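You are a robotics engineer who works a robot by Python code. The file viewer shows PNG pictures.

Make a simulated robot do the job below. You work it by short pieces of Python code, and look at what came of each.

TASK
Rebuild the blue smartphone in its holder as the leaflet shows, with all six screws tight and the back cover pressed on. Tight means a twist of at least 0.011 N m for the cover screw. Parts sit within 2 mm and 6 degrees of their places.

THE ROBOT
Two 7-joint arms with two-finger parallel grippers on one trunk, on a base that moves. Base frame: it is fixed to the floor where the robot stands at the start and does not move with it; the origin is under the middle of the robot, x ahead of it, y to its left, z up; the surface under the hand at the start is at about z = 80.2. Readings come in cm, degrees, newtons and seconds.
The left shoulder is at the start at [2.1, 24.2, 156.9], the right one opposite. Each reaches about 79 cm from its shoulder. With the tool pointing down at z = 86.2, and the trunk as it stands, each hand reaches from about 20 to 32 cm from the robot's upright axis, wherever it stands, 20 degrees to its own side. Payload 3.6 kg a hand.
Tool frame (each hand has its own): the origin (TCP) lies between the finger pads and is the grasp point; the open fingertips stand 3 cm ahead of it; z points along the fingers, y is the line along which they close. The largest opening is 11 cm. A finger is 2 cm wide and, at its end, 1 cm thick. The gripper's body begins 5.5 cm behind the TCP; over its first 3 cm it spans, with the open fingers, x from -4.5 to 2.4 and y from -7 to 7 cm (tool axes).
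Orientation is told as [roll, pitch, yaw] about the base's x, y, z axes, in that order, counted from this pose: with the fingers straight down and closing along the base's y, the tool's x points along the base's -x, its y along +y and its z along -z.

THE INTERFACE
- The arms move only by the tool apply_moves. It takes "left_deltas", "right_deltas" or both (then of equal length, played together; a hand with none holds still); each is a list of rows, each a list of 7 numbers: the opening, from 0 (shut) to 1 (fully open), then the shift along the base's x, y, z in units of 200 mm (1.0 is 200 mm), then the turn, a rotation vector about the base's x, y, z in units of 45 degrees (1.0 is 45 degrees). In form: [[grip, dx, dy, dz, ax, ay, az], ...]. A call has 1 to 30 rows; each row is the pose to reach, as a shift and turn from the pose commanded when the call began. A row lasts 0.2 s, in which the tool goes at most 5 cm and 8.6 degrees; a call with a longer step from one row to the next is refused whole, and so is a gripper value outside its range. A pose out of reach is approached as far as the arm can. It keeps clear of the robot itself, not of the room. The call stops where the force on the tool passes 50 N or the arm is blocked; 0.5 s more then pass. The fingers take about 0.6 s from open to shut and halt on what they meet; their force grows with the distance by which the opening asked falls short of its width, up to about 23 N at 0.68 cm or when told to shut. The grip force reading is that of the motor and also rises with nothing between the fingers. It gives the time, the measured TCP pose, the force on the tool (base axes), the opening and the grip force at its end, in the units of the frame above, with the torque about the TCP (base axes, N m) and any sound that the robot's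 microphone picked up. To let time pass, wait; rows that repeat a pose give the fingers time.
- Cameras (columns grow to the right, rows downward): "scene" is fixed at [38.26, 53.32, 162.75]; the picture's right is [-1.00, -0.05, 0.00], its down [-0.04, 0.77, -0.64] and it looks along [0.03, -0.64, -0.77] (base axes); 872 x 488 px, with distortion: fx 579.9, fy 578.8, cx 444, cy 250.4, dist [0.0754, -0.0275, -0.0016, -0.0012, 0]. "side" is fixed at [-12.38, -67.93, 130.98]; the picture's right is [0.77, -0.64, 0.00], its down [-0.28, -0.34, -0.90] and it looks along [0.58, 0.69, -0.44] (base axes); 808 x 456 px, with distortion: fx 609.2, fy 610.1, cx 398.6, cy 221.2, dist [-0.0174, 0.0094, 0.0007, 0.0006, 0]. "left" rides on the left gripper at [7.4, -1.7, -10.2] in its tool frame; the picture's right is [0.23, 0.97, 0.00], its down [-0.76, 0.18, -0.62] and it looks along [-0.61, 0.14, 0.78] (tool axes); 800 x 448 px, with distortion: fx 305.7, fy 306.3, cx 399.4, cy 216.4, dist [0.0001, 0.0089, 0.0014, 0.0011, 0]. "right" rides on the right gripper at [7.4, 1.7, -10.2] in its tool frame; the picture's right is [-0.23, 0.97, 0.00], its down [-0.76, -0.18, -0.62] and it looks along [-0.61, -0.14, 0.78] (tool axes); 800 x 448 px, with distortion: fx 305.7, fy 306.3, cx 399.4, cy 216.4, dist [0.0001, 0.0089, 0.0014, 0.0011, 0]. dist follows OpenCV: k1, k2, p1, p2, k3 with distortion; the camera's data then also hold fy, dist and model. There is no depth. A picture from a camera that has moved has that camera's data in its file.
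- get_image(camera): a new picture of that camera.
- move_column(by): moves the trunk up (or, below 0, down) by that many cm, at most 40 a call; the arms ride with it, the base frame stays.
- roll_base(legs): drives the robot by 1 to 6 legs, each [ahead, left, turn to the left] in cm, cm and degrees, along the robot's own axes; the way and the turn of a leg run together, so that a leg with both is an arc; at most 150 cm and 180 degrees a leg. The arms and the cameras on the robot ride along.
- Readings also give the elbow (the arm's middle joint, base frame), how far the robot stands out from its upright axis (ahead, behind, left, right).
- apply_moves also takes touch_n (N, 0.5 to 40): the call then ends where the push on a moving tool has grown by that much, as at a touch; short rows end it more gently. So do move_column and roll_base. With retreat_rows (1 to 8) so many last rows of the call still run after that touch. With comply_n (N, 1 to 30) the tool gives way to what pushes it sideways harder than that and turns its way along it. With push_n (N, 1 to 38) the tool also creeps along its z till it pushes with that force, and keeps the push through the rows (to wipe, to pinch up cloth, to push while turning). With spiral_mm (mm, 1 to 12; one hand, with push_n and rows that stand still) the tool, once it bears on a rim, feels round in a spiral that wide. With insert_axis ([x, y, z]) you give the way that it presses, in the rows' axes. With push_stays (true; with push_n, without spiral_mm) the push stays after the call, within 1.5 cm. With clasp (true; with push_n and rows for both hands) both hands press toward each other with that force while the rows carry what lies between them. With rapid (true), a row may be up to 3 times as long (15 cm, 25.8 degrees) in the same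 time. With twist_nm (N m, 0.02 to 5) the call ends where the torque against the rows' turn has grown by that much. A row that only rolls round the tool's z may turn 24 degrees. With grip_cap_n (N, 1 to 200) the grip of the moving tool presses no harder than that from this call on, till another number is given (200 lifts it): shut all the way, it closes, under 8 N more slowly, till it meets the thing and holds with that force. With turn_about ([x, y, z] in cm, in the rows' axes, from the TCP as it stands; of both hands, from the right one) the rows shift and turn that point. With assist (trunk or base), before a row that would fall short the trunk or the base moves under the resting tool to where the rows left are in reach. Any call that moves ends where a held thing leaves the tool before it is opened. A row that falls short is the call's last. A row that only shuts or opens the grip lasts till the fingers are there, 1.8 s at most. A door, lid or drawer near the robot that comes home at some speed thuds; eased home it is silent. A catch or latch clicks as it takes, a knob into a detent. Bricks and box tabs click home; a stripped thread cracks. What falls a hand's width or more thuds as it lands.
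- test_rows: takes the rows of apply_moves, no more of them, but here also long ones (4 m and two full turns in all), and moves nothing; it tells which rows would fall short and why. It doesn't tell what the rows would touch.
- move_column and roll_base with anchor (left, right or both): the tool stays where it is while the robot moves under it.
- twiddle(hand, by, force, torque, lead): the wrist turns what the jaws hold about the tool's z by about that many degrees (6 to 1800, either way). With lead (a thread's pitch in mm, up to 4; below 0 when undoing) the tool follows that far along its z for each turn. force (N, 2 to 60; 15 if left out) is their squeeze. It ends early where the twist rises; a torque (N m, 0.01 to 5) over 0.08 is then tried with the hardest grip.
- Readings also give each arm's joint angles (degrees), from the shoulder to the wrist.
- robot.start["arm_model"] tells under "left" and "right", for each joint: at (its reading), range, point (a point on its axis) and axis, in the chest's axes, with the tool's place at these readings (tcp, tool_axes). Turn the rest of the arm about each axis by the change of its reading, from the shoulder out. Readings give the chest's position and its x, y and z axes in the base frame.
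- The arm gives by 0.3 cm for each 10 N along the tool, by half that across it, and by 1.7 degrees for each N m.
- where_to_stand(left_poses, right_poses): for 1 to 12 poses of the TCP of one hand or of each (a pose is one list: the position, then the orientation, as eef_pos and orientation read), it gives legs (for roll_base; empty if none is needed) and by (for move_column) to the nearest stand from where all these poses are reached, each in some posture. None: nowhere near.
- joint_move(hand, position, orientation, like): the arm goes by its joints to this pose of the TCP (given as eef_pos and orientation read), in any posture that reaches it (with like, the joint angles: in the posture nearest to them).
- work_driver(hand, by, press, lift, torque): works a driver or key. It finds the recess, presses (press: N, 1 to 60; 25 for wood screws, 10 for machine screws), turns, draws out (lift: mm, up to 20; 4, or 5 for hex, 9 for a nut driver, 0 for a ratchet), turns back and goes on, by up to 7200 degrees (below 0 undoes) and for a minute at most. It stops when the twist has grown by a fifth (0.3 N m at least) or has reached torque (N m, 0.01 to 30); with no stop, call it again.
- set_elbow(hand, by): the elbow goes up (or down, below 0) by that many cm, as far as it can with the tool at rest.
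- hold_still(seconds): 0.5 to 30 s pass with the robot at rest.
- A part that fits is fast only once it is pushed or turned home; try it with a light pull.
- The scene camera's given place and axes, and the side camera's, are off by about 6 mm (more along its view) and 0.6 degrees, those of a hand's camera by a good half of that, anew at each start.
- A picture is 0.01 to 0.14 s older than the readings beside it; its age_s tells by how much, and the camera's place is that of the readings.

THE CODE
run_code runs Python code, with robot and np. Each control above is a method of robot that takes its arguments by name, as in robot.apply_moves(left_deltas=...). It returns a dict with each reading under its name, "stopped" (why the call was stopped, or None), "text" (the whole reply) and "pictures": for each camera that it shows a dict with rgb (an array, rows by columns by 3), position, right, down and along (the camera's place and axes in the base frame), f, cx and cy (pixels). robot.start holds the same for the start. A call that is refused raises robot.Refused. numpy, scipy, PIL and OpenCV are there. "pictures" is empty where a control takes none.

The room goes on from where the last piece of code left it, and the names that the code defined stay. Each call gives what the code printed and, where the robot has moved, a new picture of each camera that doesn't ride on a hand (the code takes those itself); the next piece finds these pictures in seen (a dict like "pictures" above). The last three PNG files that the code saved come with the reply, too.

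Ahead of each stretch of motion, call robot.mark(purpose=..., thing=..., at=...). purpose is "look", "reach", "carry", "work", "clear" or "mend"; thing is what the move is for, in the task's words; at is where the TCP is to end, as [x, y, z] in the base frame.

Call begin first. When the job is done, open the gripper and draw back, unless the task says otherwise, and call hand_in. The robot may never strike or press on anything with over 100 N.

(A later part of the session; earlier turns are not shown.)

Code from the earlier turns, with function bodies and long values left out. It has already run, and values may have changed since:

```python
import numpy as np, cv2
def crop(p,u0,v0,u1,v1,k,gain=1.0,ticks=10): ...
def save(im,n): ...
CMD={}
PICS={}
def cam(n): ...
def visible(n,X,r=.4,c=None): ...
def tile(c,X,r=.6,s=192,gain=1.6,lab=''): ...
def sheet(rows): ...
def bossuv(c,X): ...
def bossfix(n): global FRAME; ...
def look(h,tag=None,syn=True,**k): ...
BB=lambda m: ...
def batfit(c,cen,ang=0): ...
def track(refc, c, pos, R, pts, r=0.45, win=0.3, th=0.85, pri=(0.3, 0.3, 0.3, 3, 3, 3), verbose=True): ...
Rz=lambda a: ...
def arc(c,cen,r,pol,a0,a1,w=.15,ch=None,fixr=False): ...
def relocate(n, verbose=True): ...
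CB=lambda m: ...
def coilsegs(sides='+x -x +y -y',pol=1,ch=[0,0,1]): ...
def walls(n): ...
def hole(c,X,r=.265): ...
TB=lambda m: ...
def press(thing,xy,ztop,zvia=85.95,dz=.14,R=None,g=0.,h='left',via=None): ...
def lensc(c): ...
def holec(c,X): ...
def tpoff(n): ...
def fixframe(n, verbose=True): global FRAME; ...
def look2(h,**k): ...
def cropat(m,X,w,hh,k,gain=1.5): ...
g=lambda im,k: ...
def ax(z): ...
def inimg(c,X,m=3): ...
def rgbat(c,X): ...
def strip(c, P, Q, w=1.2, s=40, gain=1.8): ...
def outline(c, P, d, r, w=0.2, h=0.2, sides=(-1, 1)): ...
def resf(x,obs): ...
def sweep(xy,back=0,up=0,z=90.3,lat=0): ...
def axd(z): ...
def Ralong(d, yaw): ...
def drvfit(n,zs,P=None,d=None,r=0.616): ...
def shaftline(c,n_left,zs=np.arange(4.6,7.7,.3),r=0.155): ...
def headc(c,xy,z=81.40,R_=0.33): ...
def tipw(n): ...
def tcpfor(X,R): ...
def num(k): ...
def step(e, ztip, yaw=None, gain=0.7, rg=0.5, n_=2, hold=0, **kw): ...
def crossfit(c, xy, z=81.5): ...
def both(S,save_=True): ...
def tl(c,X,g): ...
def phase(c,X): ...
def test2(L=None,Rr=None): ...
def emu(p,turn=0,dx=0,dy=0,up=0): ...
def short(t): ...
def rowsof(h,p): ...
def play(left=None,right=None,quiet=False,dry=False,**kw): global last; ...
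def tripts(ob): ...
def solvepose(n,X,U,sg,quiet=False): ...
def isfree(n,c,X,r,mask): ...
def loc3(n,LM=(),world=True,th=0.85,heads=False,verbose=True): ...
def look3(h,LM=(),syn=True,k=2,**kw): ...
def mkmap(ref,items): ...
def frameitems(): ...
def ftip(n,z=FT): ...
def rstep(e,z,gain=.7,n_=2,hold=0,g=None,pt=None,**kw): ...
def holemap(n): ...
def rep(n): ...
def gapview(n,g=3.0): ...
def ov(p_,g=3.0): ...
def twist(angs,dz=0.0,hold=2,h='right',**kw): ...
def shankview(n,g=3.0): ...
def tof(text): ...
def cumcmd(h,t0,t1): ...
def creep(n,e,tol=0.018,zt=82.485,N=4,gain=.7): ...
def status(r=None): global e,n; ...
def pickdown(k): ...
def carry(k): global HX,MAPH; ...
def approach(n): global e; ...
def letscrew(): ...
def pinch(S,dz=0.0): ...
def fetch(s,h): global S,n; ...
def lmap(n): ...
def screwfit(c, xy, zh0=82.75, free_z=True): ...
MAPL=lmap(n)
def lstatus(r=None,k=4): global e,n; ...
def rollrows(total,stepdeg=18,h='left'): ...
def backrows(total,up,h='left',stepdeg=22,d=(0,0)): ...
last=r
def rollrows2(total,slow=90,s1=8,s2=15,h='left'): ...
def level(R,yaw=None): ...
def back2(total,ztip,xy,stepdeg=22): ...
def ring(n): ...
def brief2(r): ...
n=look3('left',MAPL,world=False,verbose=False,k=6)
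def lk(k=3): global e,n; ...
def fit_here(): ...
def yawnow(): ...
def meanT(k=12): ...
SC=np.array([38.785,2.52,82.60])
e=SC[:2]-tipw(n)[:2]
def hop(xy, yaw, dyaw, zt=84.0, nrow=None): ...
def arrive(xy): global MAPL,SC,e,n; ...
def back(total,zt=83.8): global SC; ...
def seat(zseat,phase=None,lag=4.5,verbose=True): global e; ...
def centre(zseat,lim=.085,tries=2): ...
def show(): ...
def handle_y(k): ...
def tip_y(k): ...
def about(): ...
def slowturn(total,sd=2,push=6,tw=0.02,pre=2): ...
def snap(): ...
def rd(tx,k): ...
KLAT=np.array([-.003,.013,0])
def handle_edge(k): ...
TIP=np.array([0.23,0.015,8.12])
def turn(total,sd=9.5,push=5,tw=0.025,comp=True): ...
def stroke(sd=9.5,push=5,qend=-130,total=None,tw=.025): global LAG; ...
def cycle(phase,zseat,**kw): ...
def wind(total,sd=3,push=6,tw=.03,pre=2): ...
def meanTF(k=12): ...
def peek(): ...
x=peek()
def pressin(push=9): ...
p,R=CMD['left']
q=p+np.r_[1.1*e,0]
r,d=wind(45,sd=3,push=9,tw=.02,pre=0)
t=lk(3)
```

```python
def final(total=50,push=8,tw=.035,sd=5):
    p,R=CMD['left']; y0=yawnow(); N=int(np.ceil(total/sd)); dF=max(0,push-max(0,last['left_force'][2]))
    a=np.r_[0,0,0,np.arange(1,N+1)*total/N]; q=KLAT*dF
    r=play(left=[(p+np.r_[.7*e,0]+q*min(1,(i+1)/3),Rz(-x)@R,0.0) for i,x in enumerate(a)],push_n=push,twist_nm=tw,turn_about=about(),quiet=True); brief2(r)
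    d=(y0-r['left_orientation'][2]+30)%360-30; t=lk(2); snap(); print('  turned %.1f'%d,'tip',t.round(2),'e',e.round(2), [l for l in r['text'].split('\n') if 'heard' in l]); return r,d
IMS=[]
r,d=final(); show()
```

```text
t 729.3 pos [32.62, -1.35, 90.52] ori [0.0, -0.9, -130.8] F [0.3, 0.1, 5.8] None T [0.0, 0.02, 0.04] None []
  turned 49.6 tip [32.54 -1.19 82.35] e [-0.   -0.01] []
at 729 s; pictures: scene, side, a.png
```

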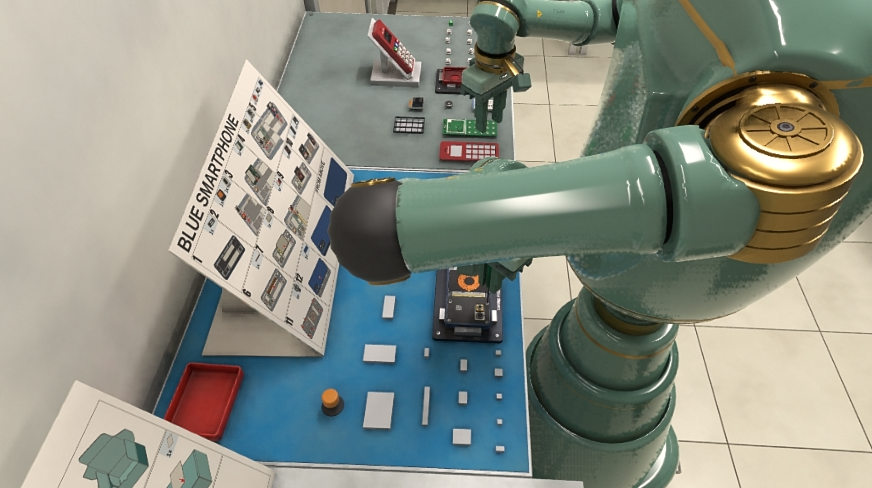

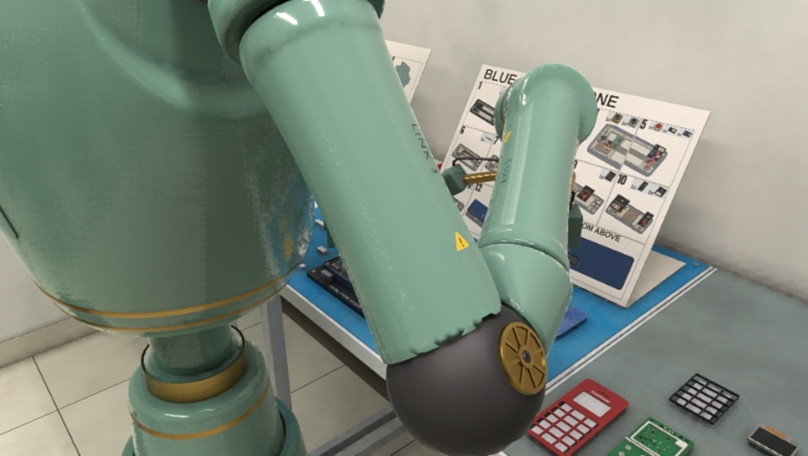

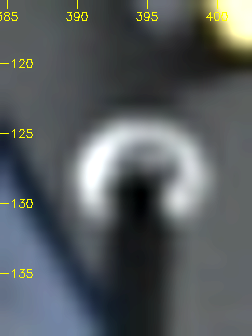

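```python
print(last['left_joint angles'],last['left_elbow'])
rows=hop((32.60,2.55),-40,-40-yawnow(),zt=83.9); print(len(rows),play(left=rows,dry=True))
robot.mark(purpose='work',thing='cover screw',at=[32.7,2.4,90.5])
r=play(left=rows,quiet=True,rapid=True); brief2(r)
def arrive(xy,zh=82.76):
    global MAPL,SC,n,e
    n=look3('left',MAPL,world=True,k=8); MAPL=lmap(n)
    x,cost,co,img=screwfit(cam(n),np.array(xy),zh0=zh); SC=np.array([x[0],x[1],x[2]]); t=tipw(n); e=SC[:2]-t[:2]
    print('marks',len(MAPL),'tip',t.round(3),'screw',x.round(3),'cost %.0f'%cost,'e',e.round(3)); return x
x=arrive((32.60,2.55),82.62)
for k,xy in (('h4',(32.55,-1.2)),('h1',(38.75,2.5))):
    x_,cost,co,img=screwfit(cam(n),np.array(xy),zh0=82.62); print(k,x_.round(3),round(cost))
save(crop(PICS[n],330,70,500,190,7,2.2,10),'a.png')
```

```text
[85.2, 11.1, -128.7, 120.2, 79.2, -71.0, 13.9] [44.61, 20.54, 124.82]
10 every row is in reach
t 731.7 pos [32.76, 2.29, 91.65] ori [0.1, 0.3, -40.3] F [-0.3, 0.5, 0.3] None T [0.0, -0.01, 0.01] None []
L_344 TCP [32.74   2.339 91.682] [0.12, 0.41, -40.29] cmd [32.77  2.39 92.02] | 39 marks, med 0.23 max 0.86 (c6)
marks 24 tip [32.541  2.55  83.564] screw [32.577  2.541 82.579 -5.926 -0.003  0.   ] cost 13 e [ 0.036 -0.008]
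h4 [32.538 -1.207 82.654 13.139 -0.004  0.001] 41
h1 [ 38.813   2.523  82.57  -12.405  -0.041  -0.027] 36
at 732 s; pictures: scene, side, a.png
```

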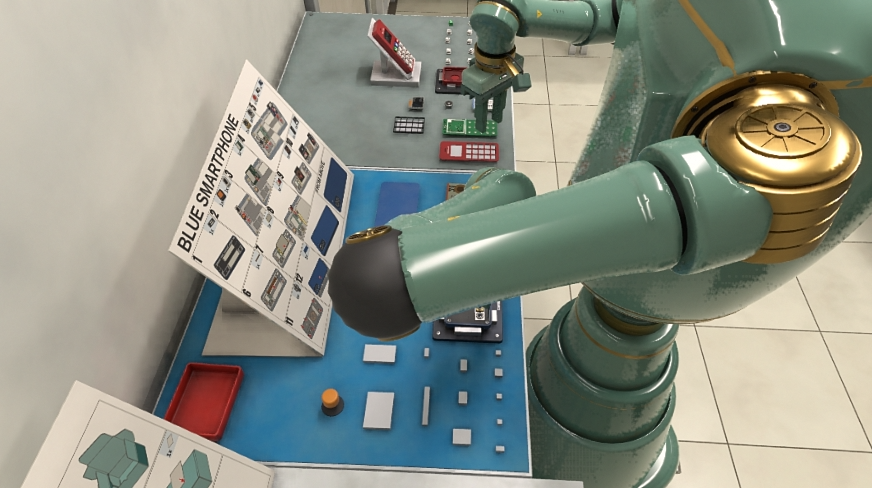

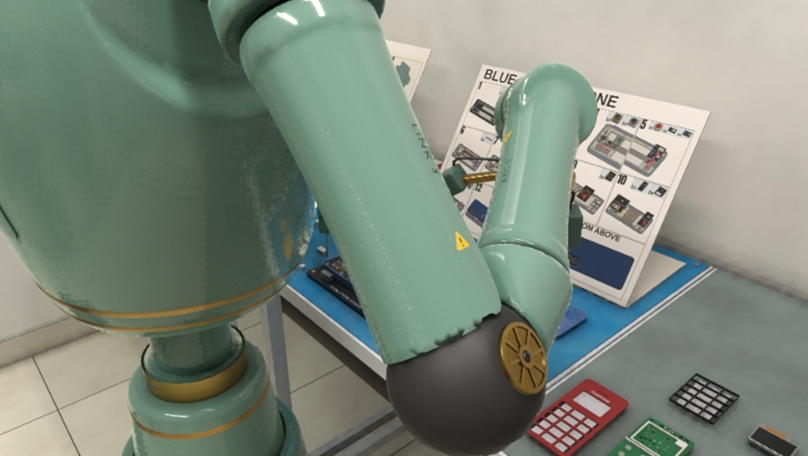

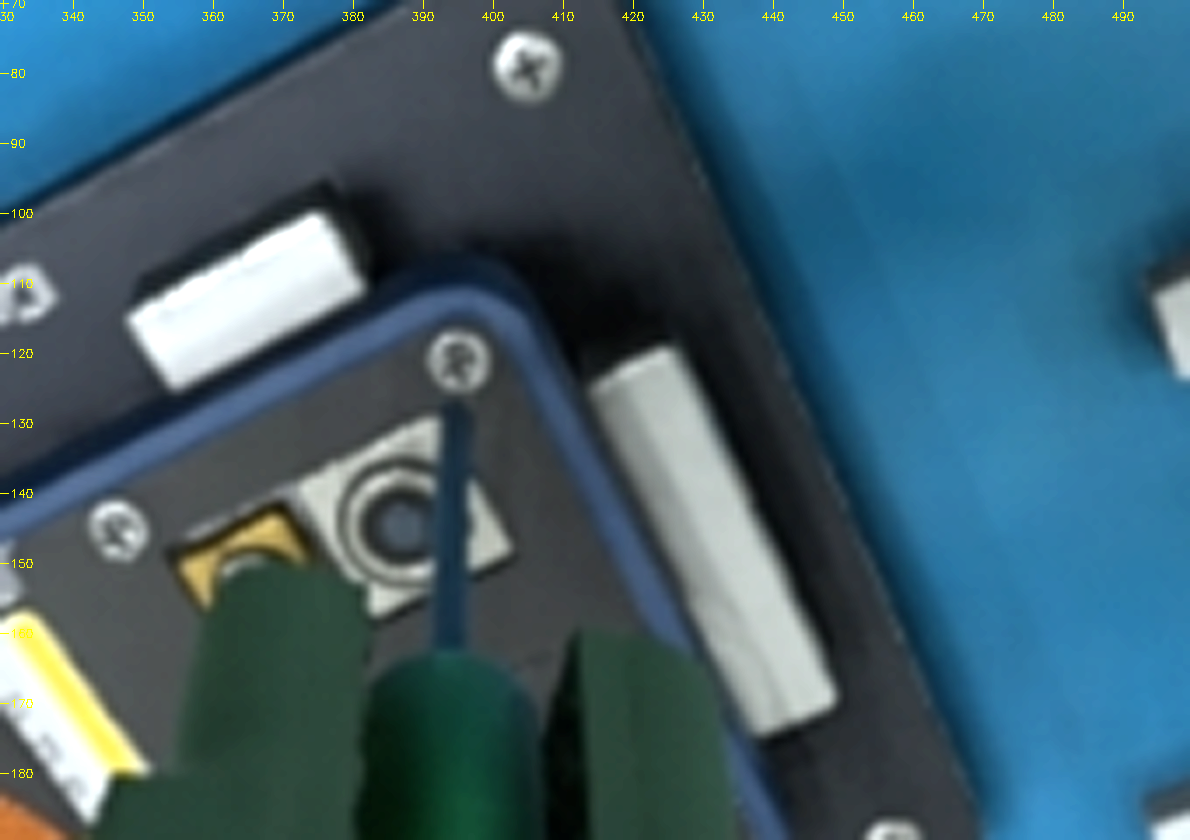

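```python
IMS=[]
ph0=x[3]
seat(82.42,None)
if centre(82.42)<.11:
    r,d=final(48); x=peek(); print('moved %.0f'%((ph0-x[3]+20)%90-20))
show()
```

```text
seat: dy 0 e before [-0.01  0.  ] after [-0.02  0.  ] tip z 82.41 F [1.1, -1.5, 0.7] ori [0.1, 0.1, -40.5] q7 101.8
t 736.8 pos [32.39, 2.49, 90.47] ori [0.5, 0.0, -88.2] F [2.8, -1.0, 7.7] None T [-0.1, -0.24, 0.02] None []
  turned 47.8 tip [32.54  2.69 82.33] e [ 0.04 -0.14] []
  peek: tip [32.42  2.81 83.4 ] yaw -88.3 screw [ 32.54    2.558  82.639 -42.626] cost 34 lag 46
moved 37
at 738 s; pictures: scene, side, a.png
```

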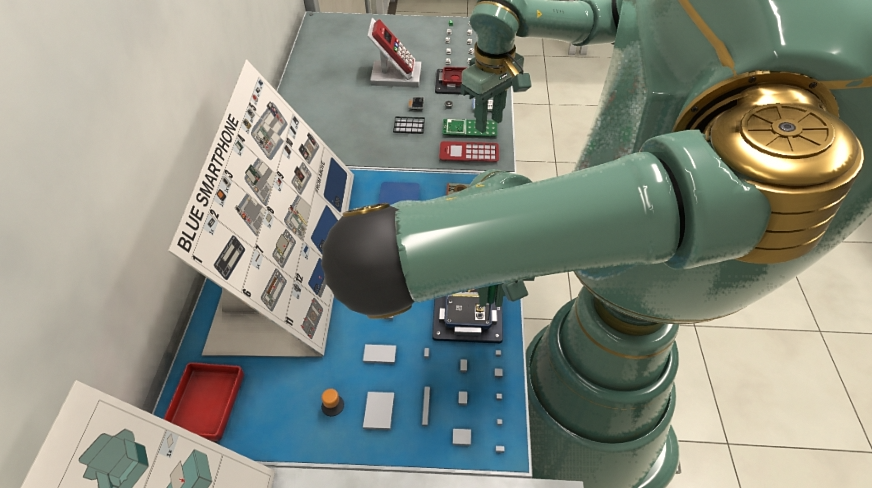

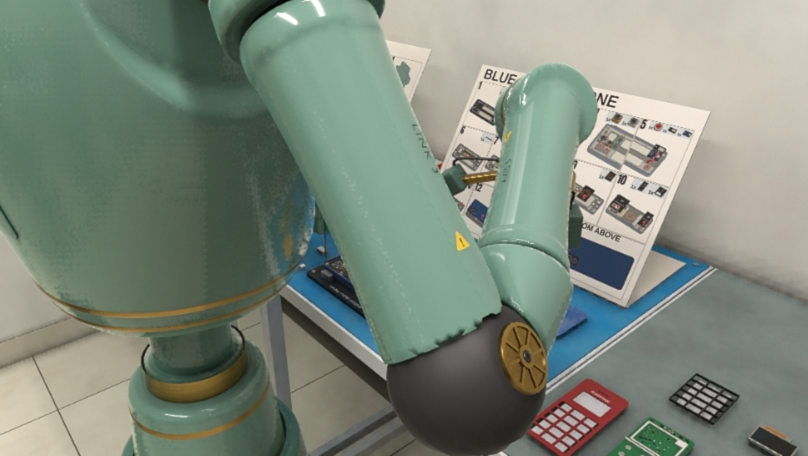

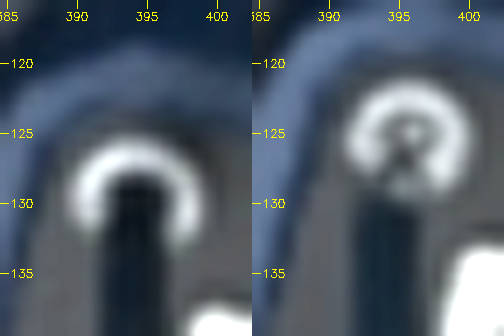

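```python
def hedge(k):
    I=PICS[k]['rgb'][154:174,389:399].astype(float)
    g=(I[...,1]-.35*I[...,0]-.65*I[...,2])/(I.sum(-1)+25); hi=np.median(g[-5:],0); lo=np.minimum(np.median(g[:4],0),0.0)*0+np.median(g[2:6],0)
    f=np.clip((g-lo)/(hi-lo),0,1); return 173.5-np.median(f[4:].sum(0)[2:-2]+0),(hi-lo).min()
names=[k for k in PICS if k.startswith('L_') and int(k[2:])>=228]
def tipdark(k):
    I=PICS[k]['rgb'][120:140].astype(float); return None
print([(k[2:],float(round(hedge(k)[0],1))) for k in names])
sel=[k for k in names if tipw(k)[2]>83.3][-8:]; print(sel)
save(np.hstack([np.array(crop(PICS[k],384,120,404,176,11,3.2,5)) for k in sel]),'c.png')
```

```text
[('228', 165.1), ('229', 165.6), ('230', 165.3), ('231', 165.5), ('232', 165.3), ('233', 165.3), ('234', 165.6), ('235', 164.9), ('236', 165.4), ('237', 165.1), ('238', 165.3), ('239', 165.2), ('240', 165.4), ('241', 165.0), ('242', 165.3), ('243', 165.3), ('244', 165.1), ('245', 164.9), ('246', 165.2), ('247', 165.1), ('248', 165.4), ('249', 165.2), ('250', 165.2), ('251', 165.0), ('252', 165.3), ('253', 165.4), ('254', 165.5), ('255', 165.1), ('256', 165.3), ('257', 165.8), ('258', 165.7), ('259', 165.2), ('260', 165.6), ('261', 165.6), ('262', 165.5), ('263', 165.7), ('264', 165.2), ('265', 165.5), ('266', 165.1), ('267', 165.2), ('268', 165.1), ('269', 164.8), ('270', 165.2), ('271', 164.9), ('272', 164.8), ('273', 164.8), ('274', 164.7), ('275', 164.5), ('276', 164.9), ('277', 164.8), ('278', 164.5), ('279', 164.8), ('280', 164.8), ('281', 164.7), ('282', 164.6), ('283', 164.7), ('284', 165.0), ('285', 164.6), ('286', 164.8), ('287', 164.1), ('288', 164.4), ('289', 164.8), ('290', 164.2), ('291', 164.3), ('292', 164.8), ('293', 164.5), ('294', 164.6), ('295', 163.9), ('296', 164.2), ('297', 164.4), ('298',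 164.5), ('299', 164.5), ('300', 164.5), ('301', 164.8), ('302', 165.0), ('303', 164.5), ('304', 164.2), ('305', 164.3), ('306', 164.4), ('307', 164.5), ('308', 164.4), ('309', 164.3), ('310', 164.3), ('311', 164.6), ('312', 164.3), ('313', 164.4), ('314', 163.9), ('315', 163.6), ('316', 163.7), ('317', 163.3), ('318', 163.6), ('319', 163.6), ('320', 163.9), ('321', 162.7), ('322', 163.0), ('323', 163.6), ('324', 163.6), ('325', 163.3), ('326', 164.1), ('327', 163.9), ('328', 163.7), ('329', 163.6), ('330', 163.0), ('331', 163.8), ('332', 163.6), ('333', 163.8), ('334', 163.8), ('335', 163.3), ('336', 163.1), ('337', 164.1), ('338', 163.6), ('339', 164.1), ('340', 164.1), ('341', 164.0), ('342', 164.0), ('343', 164.2), ('344', 163.9), ('345', 163.7), ('346', 163.7), ('347', 164.7), ('348', 164.6)]
['L_315', 'L_319', 'L_323', 'L_327', 'L_331', 'L_337', 'L_344', 'L_348']
at 738 s; pictures: c.png
```

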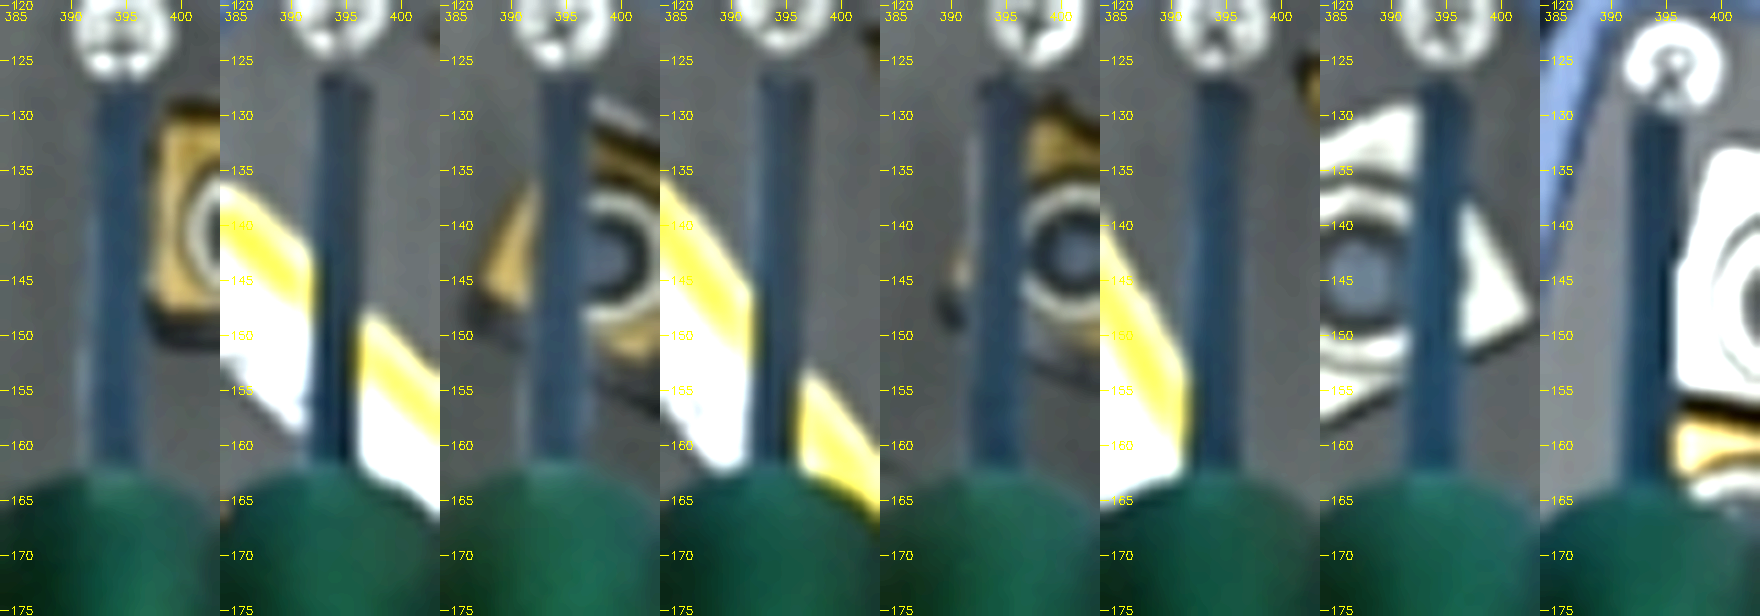

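```python
def settip(ks,wt=1.0):
    global TIP
    h=np.mean([hedge(k)[0] for k in ks]); v=.02+(165.35-h)*.11
    TIP=np.array([(1-wt)*TIP[0]+wt*v,.008,8.12]); return round(float(TIP[0]),3)
print(settip(['L_347','L_348']))
KLAT=np.array([0,.008,0]); KEND=np.array([0,-.05,0])
def back(total,zt=83.85):
    global SC,e
    prev=n; r=play(left=back2(total,zt,SC[:2]),quiet=True); t=lk(6); tx=settip([prev,n,n],.8); t=tipw(n); x,cost=fit_here()
    if cost<50 and np.hypot(*(x[:2]-SC[:2]))<.15: SC=np.r_[.3*SC[:2]+.7*x[:2],x[2]]
    e=SC[:2]-t[:2]
    print('  back: yaw %.1f q7 %.0f tipx %.2f tip'%(r['left_orientation'][2],r['left_joint angles'][6],tx),t.round(2),'screw',x[:4].round(3),'cost %.0f'%cost); return x
def cyc(zseat,total,push,sd,tw=.035,backto=152,ph0=None):
    """seat, one stroke, roll back; prints how far the cross has moved (mod 90)"""
    seat(zseat,None)
    if centre(zseat)>.11: print('  off centre, not turning'); snap(); return None,0,None
    snap(); total=min(total,last['left_joint angles'][6]+135)
    r,d=turn(total,sd=sd,push=push,tw=tw); t=lk(2); snap(); print('  end tip',t.round(2),'e',e.round(2))
    if r['stopped'] or backto is None: return r,d,None
    x=back(backto-r['left_joint angles'][6]); snap()
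    if ph0 is not None: print('  hand %.0f (mod 90: %.0f), cross moved %.0f'%(d,d%90,(ph0-x[3])%90))
    return r,d,x
IMS=[]
p,R=CMD['left']; rows=back2(95,83.7,SC[:2])[2:]
r=play(left=rows,quiet=True); t=lk(6); print(settip(['L_348',n]),r['left_joint angles']); x,cost=fit_here(); print(x.round(3),cost); SC[:2]=x[:2]; snap()
r,d,x=cyc(82.40,235,8,9,ph0=x[3],backto=110)
show()
```

```text
0.099
0.101 [81.0, 22.8, -122.6, 126.9, 79.6, -81.7, 149.0]
[ 32.556   2.565  82.534 -38.632   0.005  -0.005] 16.47167983344242
  seat: dy 0 e before [-0.08 -0.06] after [0.02 0.06] tip z 82.50 F [-0.2, 0.2, 0.4] ori [-0.2, -0.1, 6.4] q7 148.2
t 750.1 pos [32.52, 2.53, 90.58] ori [0.0, -0.2, 131.9] F [0.2, 0.8, 6.6] None T [0.16, 0.04, 0.04] None []
  turned 234 side force along tool x -0.5
  end tip [32.53  2.57 82.34] e [ 0.03 -0.01]
  back: yaw -43.5 q7 98 tipx 0.09 tip [32.5   2.57 83.6 ] screw [32.551  2.538 82.612  8.507] cost 23
  hand 234 (mod 90: 54), cross moved 43
at 753 s; pictures: scene, side, a.png
```

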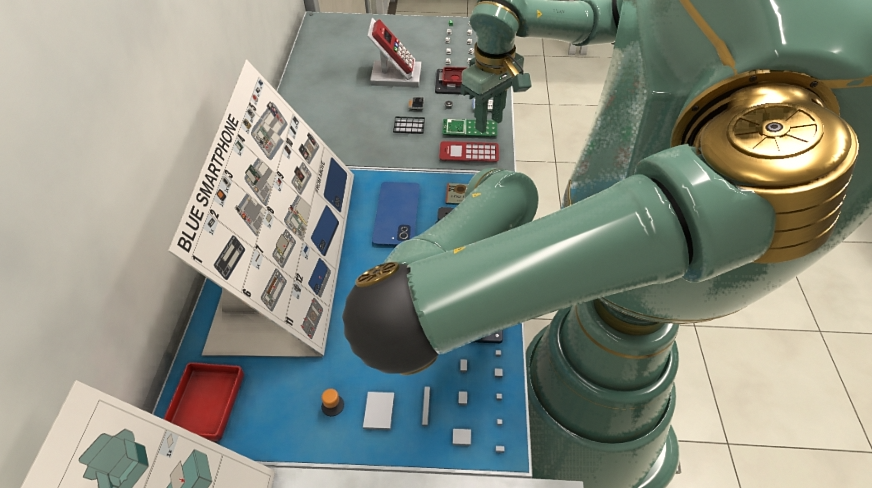

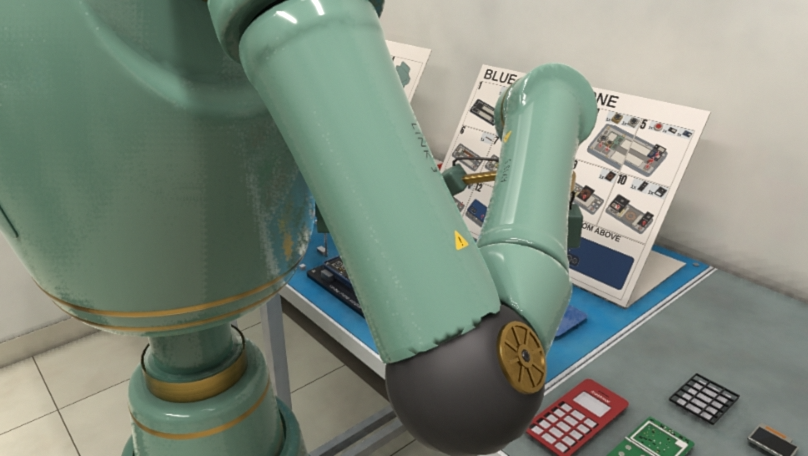

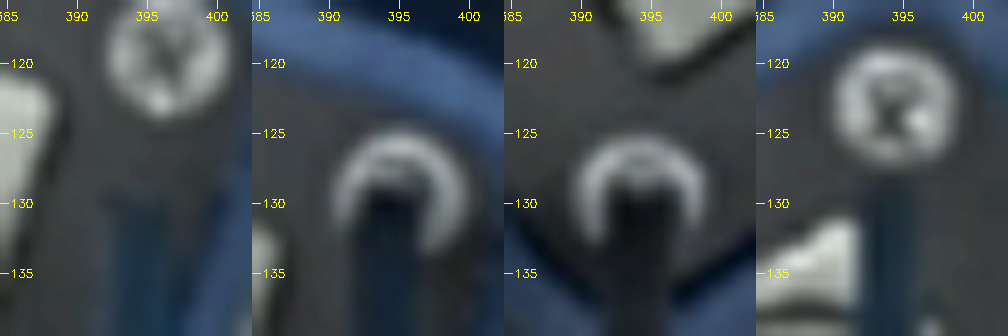

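```python
IMS=[]
ph0=x[3]
seat(82.40,None)
if centre(82.40)<.11:
    r,d=final(50); x=peek(); print('moved %.0f'%((ph0-x[3]+20)%90-20))
show()
```

```text
seat: dy 0 e before [ 0.04 -0.05] after [0.01 0.03] tip z 82.42 F [-0.1, 0.1, 1.0] ori [-0.2, 0.0, -43.1] q7 97.3
t 759.1 pos [32.68, 2.41, 90.46] ori [-0.4, -0.2, -93.0] F [0.4, -1.4, 9.3] None T [0.0, 0.02, 0.02] None []
  turned 49.9 tip [32.57  2.54 82.32] e [-0.01  0.01] []
  peek: tip [32.59  2.72 83.29] yaw -93.0 screw [32.566  2.58  82.651 11.872] cost 31 lag 15
moved -3
at 760 s; pictures: scene, side, a.png
```

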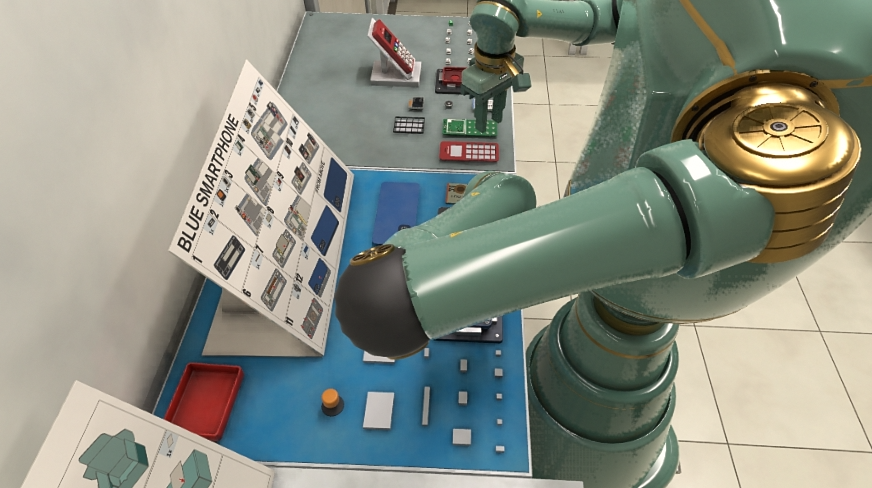

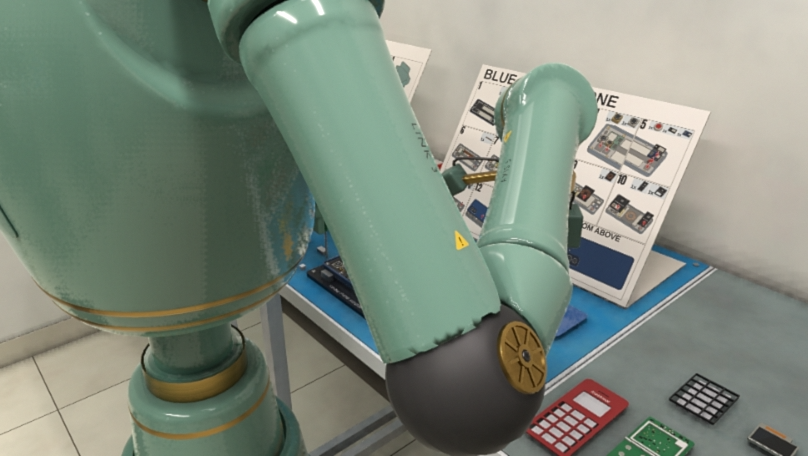

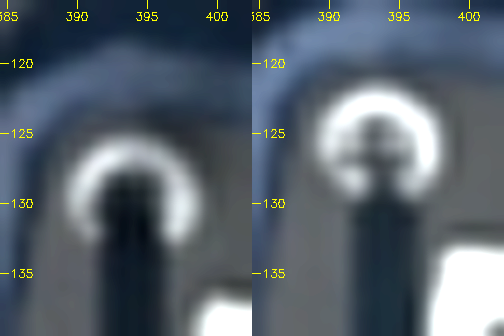

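```python
print(settip([n]))
rows=hop((38.75,2.52),10,10-yawnow(),zt=84.0)[1:]; print(len(rows),play(left=rows,dry=True))
robot.mark(purpose='work',thing='cover screw',at=[38.85,2.55,90.5])
r=play(left=rows,quiet=True,rapid=True); brief2(r); print(r['left_joint angles'])
x=arrive((38.75,2.52),82.62); print(settip([n],.5))
for k,xy in (('h4',(32.55,-1.2)),('h2',(32.56,2.55)),('h3',(38.72,-1.22))):
    x_,cost,co,img=screwfit(cam(n),np.array(xy),zh0=82.62); print(k,x_.round(3),round(cost))
IMS=[]; snap()
ph0=x[3]
seat(82.40,None)
if centre(82.40)<.11:
    r,d=final(52); x=peek(); print('moved %.0f'%((ph0-x[3]+20)%90-20))
show()
```

```text
0.126
10 every row is in reach
t 762.5 pos [38.88, 2.35, 92.06] ori [0.2, 0.0, 10.2] F [-0.5, 0.1, -0.5] None T [0.03, -0.01, -0.01] None []
[80.1, 26.5, -116.5, 117.6, 85.7, -80.8, 137.5]
L_358 TCP [38.841  2.441 92.075] [0.2, -0.01, 10.09] cmd [38.88  2.53 92.12] | 22 marks, med 0.39 max 1.60 (baty2)
marks 24 tip [38.713  2.455 83.955] screw [38.751  2.517 82.617  6.449 -0.009  0.02 ] cost 21 e [0.038 0.062]
0.095
h4 [32.471 -1.273 87.978 31.859 -0.249  0.219] 1057
h2 [32.576  2.567 82.592  8.69  -0.016 -0.008] 37
h3 [38.716 -1.237 82.805  3.779  0.005  0.024] 25
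  seat: dy 0 e before [-0.01 -0.02] after [-0.    0.07] tip z 82.51 F [-0.7, 0.7, 0.5] ori [0.1, -0.1, 9.9] q7 136.4
t 769.6 pos [38.83, 2.36, 90.47] ori [0.2, 0.4, -42.0] F [0.9, 0.1, 6.7] None T [-0.09, -0.03, 0.02] None []
  turned 51.9 tip [38.79  2.47 82.4 ] e [-0.04  0.05] []
  peek: tip [38.83  2.58 83.38] yaw -42.0 screw [38.753  2.522 82.573  6.587] cost 37 lag 49
moved -0
at 770 s; pictures: scene, side, a.png
```

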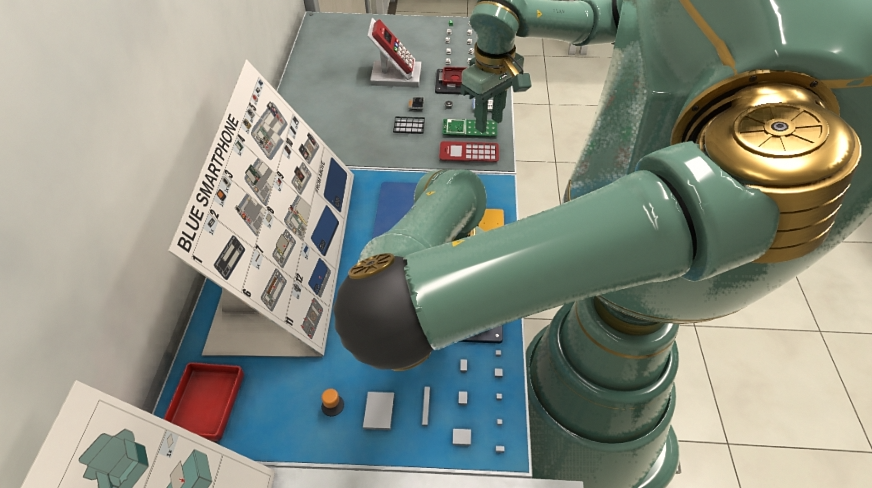

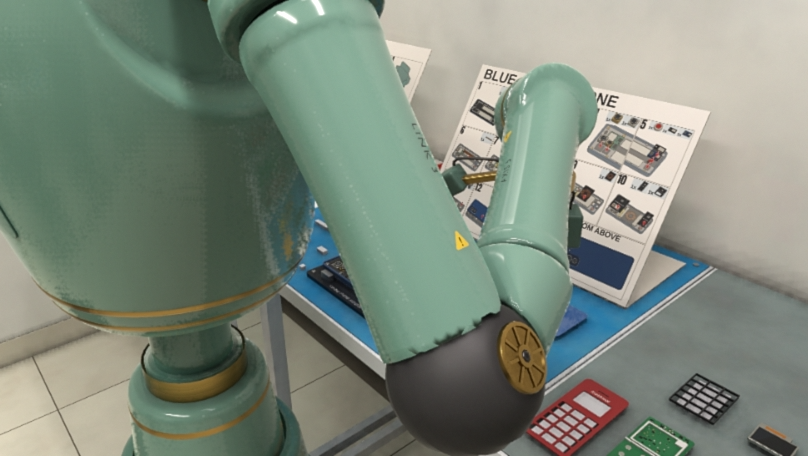

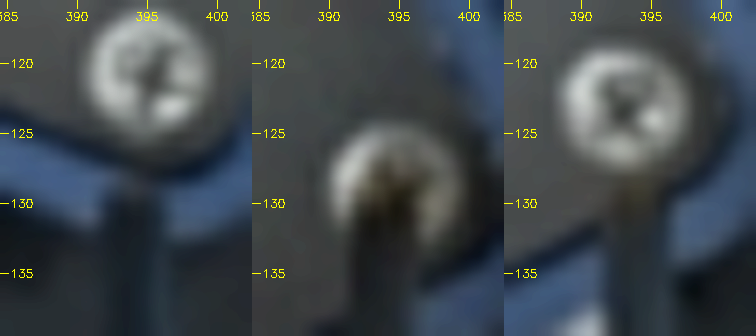

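```python
rows=hop((38.72,-1.23),30,30-yawnow(),zt=84.05)[1:]; print(len(rows),play(left=rows,dry=True))
robot.mark(purpose='work',thing='cover screw',at=[38.8,-1.2,90.6])
r=play(left=rows,quiet=True,rapid=True); brief2(r); print(r['left_joint angles'])
x=arrive((38.72,-1.23),82.78); print(settip([n],.5))
IMS=[]; snap()
print(play(left=rollrows(292),dry=True))
r,d,x=cyc(82.57,292,5,15,ph0=x[3],backto=158)
if x is not None: r,d,x=cyc(82.53,292,6,15,ph0=x[3],backto=158)
show()
```

```text
8 every row is in reach
t 772.4 pos [38.72, -1.24, 92.14] ori [0.0, -0.1, 29.9] F [-0.7, -0.1, 0.3] None T [-0.01, -0.01, 0.0] None []
[80.5, 19.6, -116.0, 113.6, 88.1, -81.0, 160.1]
L_363 TCP [38.679 -1.192 92.19 ] [0.09, -0.2, 29.93] cmd [38.81 -1.19 92.17] | 35 marks, med 0.24 max 1.64 (c2)
marks 25 tip [38.611 -1.208 84.07 ] screw [38.722 -1.206 82.857  1.305  0.001  0.   ] cost 19 e [0.111 0.001]
0.104
every row is in reach
  seat: dy 0 e before [-0.03 -0.02] after [0.04 0.  ] tip z 82.59 F [0.1, 0.6, 0.0] ori [0.0, -0.3, 29.8] q7 158.8
t 778.7 pos [38.75, -1.21, 90.67] ori [0.1, 0.0, 97.8] F [-0.9, 0.9, 4.3] None T [-0.04, 0.08, -0.01] None []
  turned 292 side force along tool x -1.0
  end tip [38.81 -1.21 82.52] e [-0.09 -0.  ]
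  back: yaw 29.4 q7 159 tipx 0.10 tip [38.72 -1.17 83.54] screw [38.728 -1.202 82.796 -6.335] cost 14
  hand 292 (mod 90: 22), cross moved 8
  seat: dy 0 e before [0.   0.04] after [ 0.09 -0.04] tip z 82.53 F [0.0, 0.8, 0.3] ori [-0.1, -0.1, 29.3] q7 158.4
  nudge -> e [-0.06 -0.03] z 82.53 [-0.6, -0.6, -0.1]
t 789.7 pos [38.72, -1.19, 90.44] ori [-0.2, -0.1, 97.3] F [-0.6, -0.6, 6.5] None T [-0.02, 0.07, -0.01] None []
  turned 292 side force along tool x 0.5
  end tip [38.77 -1.24 82.41] e [-0.05  0.04]
  back: yaw 28.2 q7 157 tipx 0.09 tip [38.73 -1.24 83.6 ] screw [ 38.743  -1.192  82.74  -15.885] cost 17
  hand 292 (mod 90: 22), cross moved 10
at 794 s; pictures: scene, side, a.png
```

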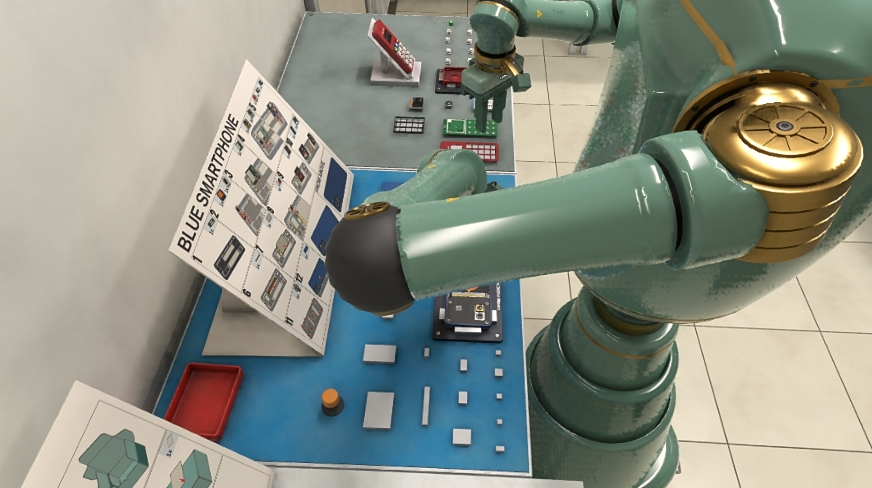

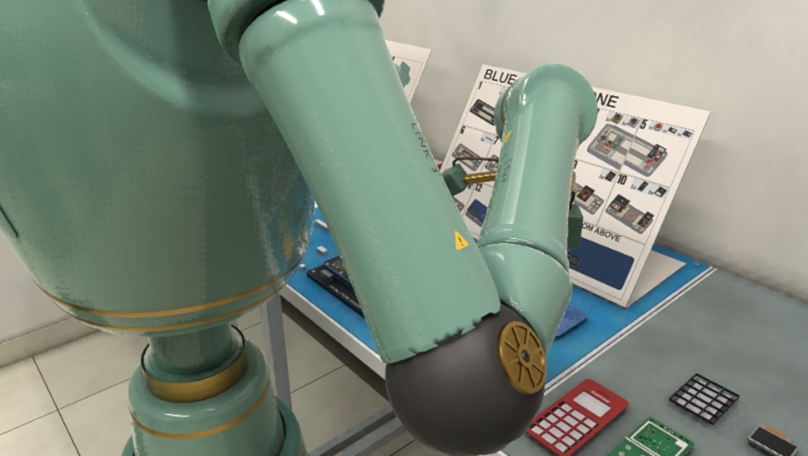

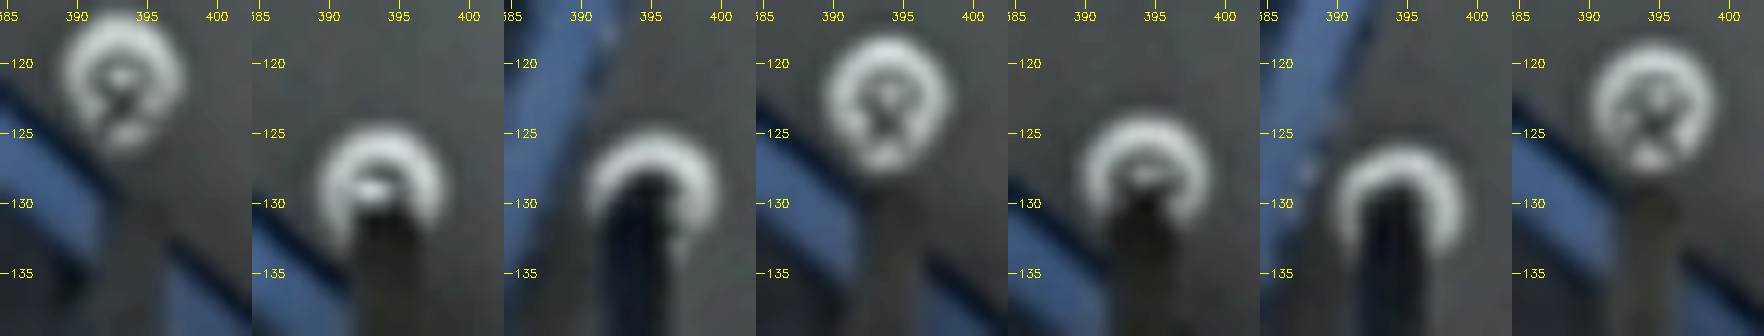

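```python
IMS=[]
r,d,x=cyc(82.49,292,6,15,ph0=x[3],backto=158)
if x is not None: r,d,x=cyc(82.46,292,6,15,ph0=x[3],backto=158)
if x is not None: r,d,x=cyc(82.42,292,7.5,13,ph0=x[3],backto=158)
show(); print(last['left_joint angles'])
```

```text
seat: dy 0 e before [-0.06 -0.06] after [-0.01 -0.03] tip z 82.49 F [-0.6, 1.0, -0.2] ori [0.1, 0.3, 28.1] q7 156.7
t 800.1 pos [38.75, -1.14, 90.57] ori [-0.2, 0.3, 96.6] F [0.3, -1.5, 5.3] None T [-0.08, -0.04, -0.02] None []
  turned 291 side force along tool x 1.6
  end tip [38.83 -1.19 82.44] e [-0.09 -0.01]
  back: yaw 28.2 q7 158 tipx 0.08 tip [38.77 -1.16 83.65] screw [ 38.732  -1.207  82.751 -24.325] cost 14
  hand 291 (mod 90: 21), cross moved 8
  seat: dy 0 e before [-0.02 -0.02] after [0.02 0.03] tip z 82.49 F [0.9, 0.4, -0.1] ori [0.1, -0.2, 28.0] q7 157.4
t 810.6 pos [38.77, -1.2, 90.38] ori [0.0, -0.2, 96.2] F [0.0, 0.4, 3.7] None T [0.05, 0.04, -0.01] None []
  turned 292 side force along tool x -0.4
  end tip [38.75 -1.2  82.4 ] e [-0.02 -0.01]
  back: yaw 28.4 q7 158 tipx 0.09 tip [38.69 -1.23 83.68] screw [ 38.744  -1.207  82.706 -35.15 ] cost 16
  hand 292 (mod 90: 22), cross moved 11
  seat: dy 0 e before [ 0.07 -0.07] after [0.02 0.06] tip z 82.45 F [-1.1, -0.5, -1.1] ori [-0.3, 0.0, 28.2] q7 157.7
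t 823.2 pos [38.71, -1.16, 90.54] ori [0.1, -0.1, 96.5] F [0.0, 0.2, 6.6] None T [0.05, 0.06, 0.01] None []
  turned 292 side force along tool x -0.2
  end tip [38.75 -1.21 82.38] e [-0.01  0.01]
  back: yaw 28.0 q7 157 tipx 0.09 tip [38.78 -1.34 83.59] screw [ 38.779  -1.248  82.662 -39.739] cost 27
  hand 292 (mod 90: 22), cross moved 5
[85.9, 16.2, -122.7, 112.5, 88.0, -72.4, 157.2]
at 827 s; pictures: scene, side
```

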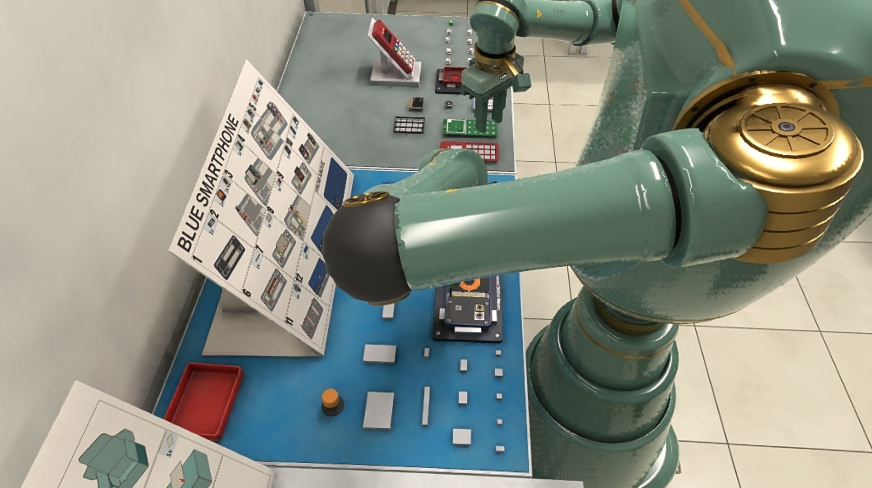

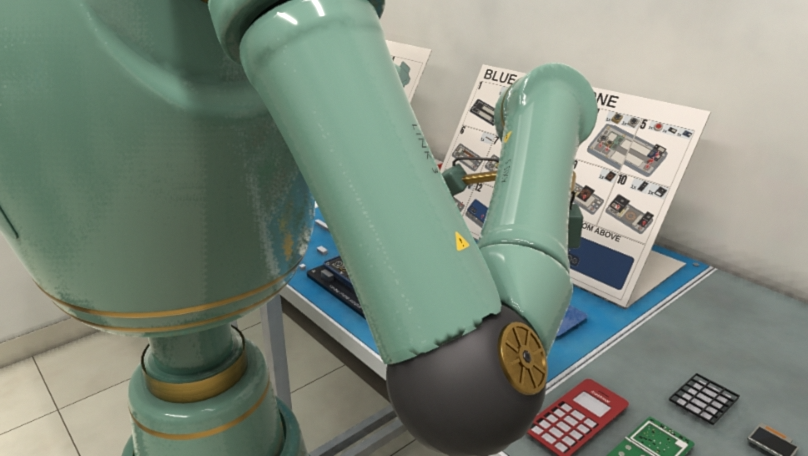

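```python
IMS=[]
ph0=x[3]; SC[:2]=x[:2]
r,d,_=cyc(82.40,190,8,9,backto=None)
if r is not None: x=peek(); print('moved %.0f'%((ph0-x[3])%90))
show()
```

```text
seat: dy 0 e before [-0.03 -0.06] after [ 0.01 -0.03] tip z 82.41 F [-0.1, -0.4, -0.3] ori [-0.1, 0.2, 27.9] q7 156.6
t 835.7 pos [38.69, -1.27, 90.46] ori [0.1, 0.4, -162.1] F [1.7, -0.2, 8.7] None T [-0.03, -0.1, 0.0] None []
  turned 190 side force along tool x 1.6
  end tip [38.77 -1.23 82.33] e [ 0.   -0.01]
  peek: tip [38.67 -1.13 83.3 ] yaw -162.2 screw [38.77  -1.228 82.597  2.075] cost 37 lag 74
moved 48
at 837 s; pictures: scene, side, a.png
```

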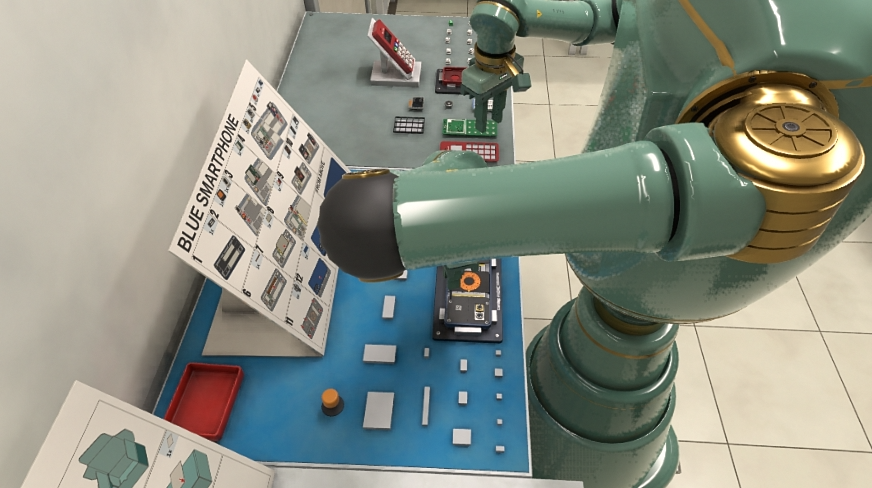

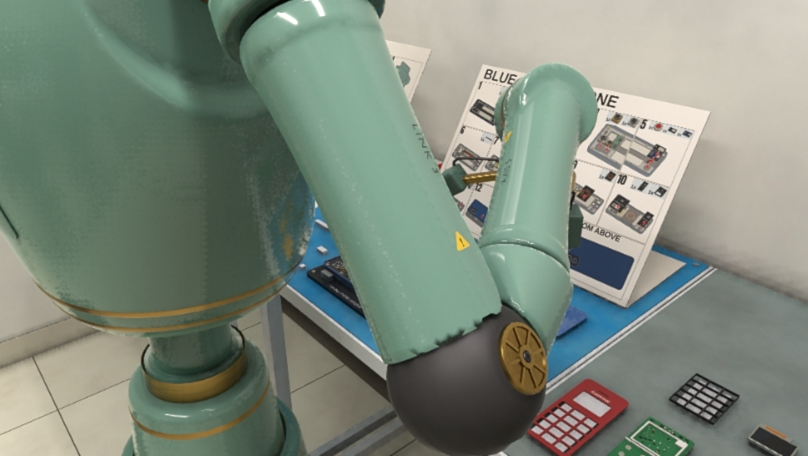

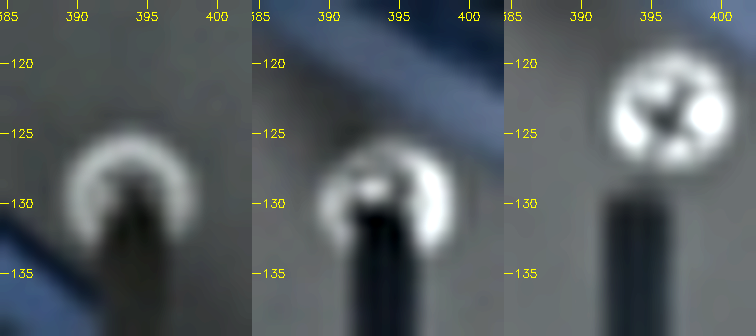

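```python
print(settip([n],.7))
for yaw in (15,):
    dy=(yaw-yawnow())%360
    rows=hop((32.55,-11.25),yaw,dy,zt=84.1)[1:]; print(len(rows),dy,play(left=rows,dry=True))
robot.mark(purpose='work',thing='cover screw',at=[32.65,-11.22,90.6])
r=play(left=rows,quiet=True,rapid=True); brief2(r); print(r['left_joint angles'],r['left_elbow'],[l for l in r['text'].split('\n') if 'allow' in l or 'reach' in l])
x=arrive((32.55,-11.25),82.78); print(settip([n],.5))
print(play(left=rollrows(292),dry=True))
save(crop(PICS[n],330,70,470,190,7,2.2,10),'a.png')
```

```text
0.136
14 177.2166314174265 every row is in reach
t 839.7 pos [32.87, -11.5, 92.2] ori [-0.1, -0.1, 15.4] F [0.1, -0.4, -0.2] None T [-0.02, 0.03, 0.01] None []
[88.5, -6.7, -124.4, 105.4, 93.6, -69.4, 157.5] [43.84, 10.78, 126.65] ["left joints allow a turn about the tool's z of: [330.0, -10.0]"]
L_389 TCP [ 32.839 -11.286  92.206] [-0.06, 0.0, 15.29] cmd [ 32.68 -11.22  92.22] | 38 marks, med 0.23 max 1.31 (wornR)
marks 34 tip [ 32.707 -11.322  84.086] screw [ 32.512 -11.232  82.817 -19.74   -0.003  -0.   ] cost 26 e [-0.195  0.09 ]
0.107
every row is in reach
at 840 s; pictures: scene, side, a.png
```

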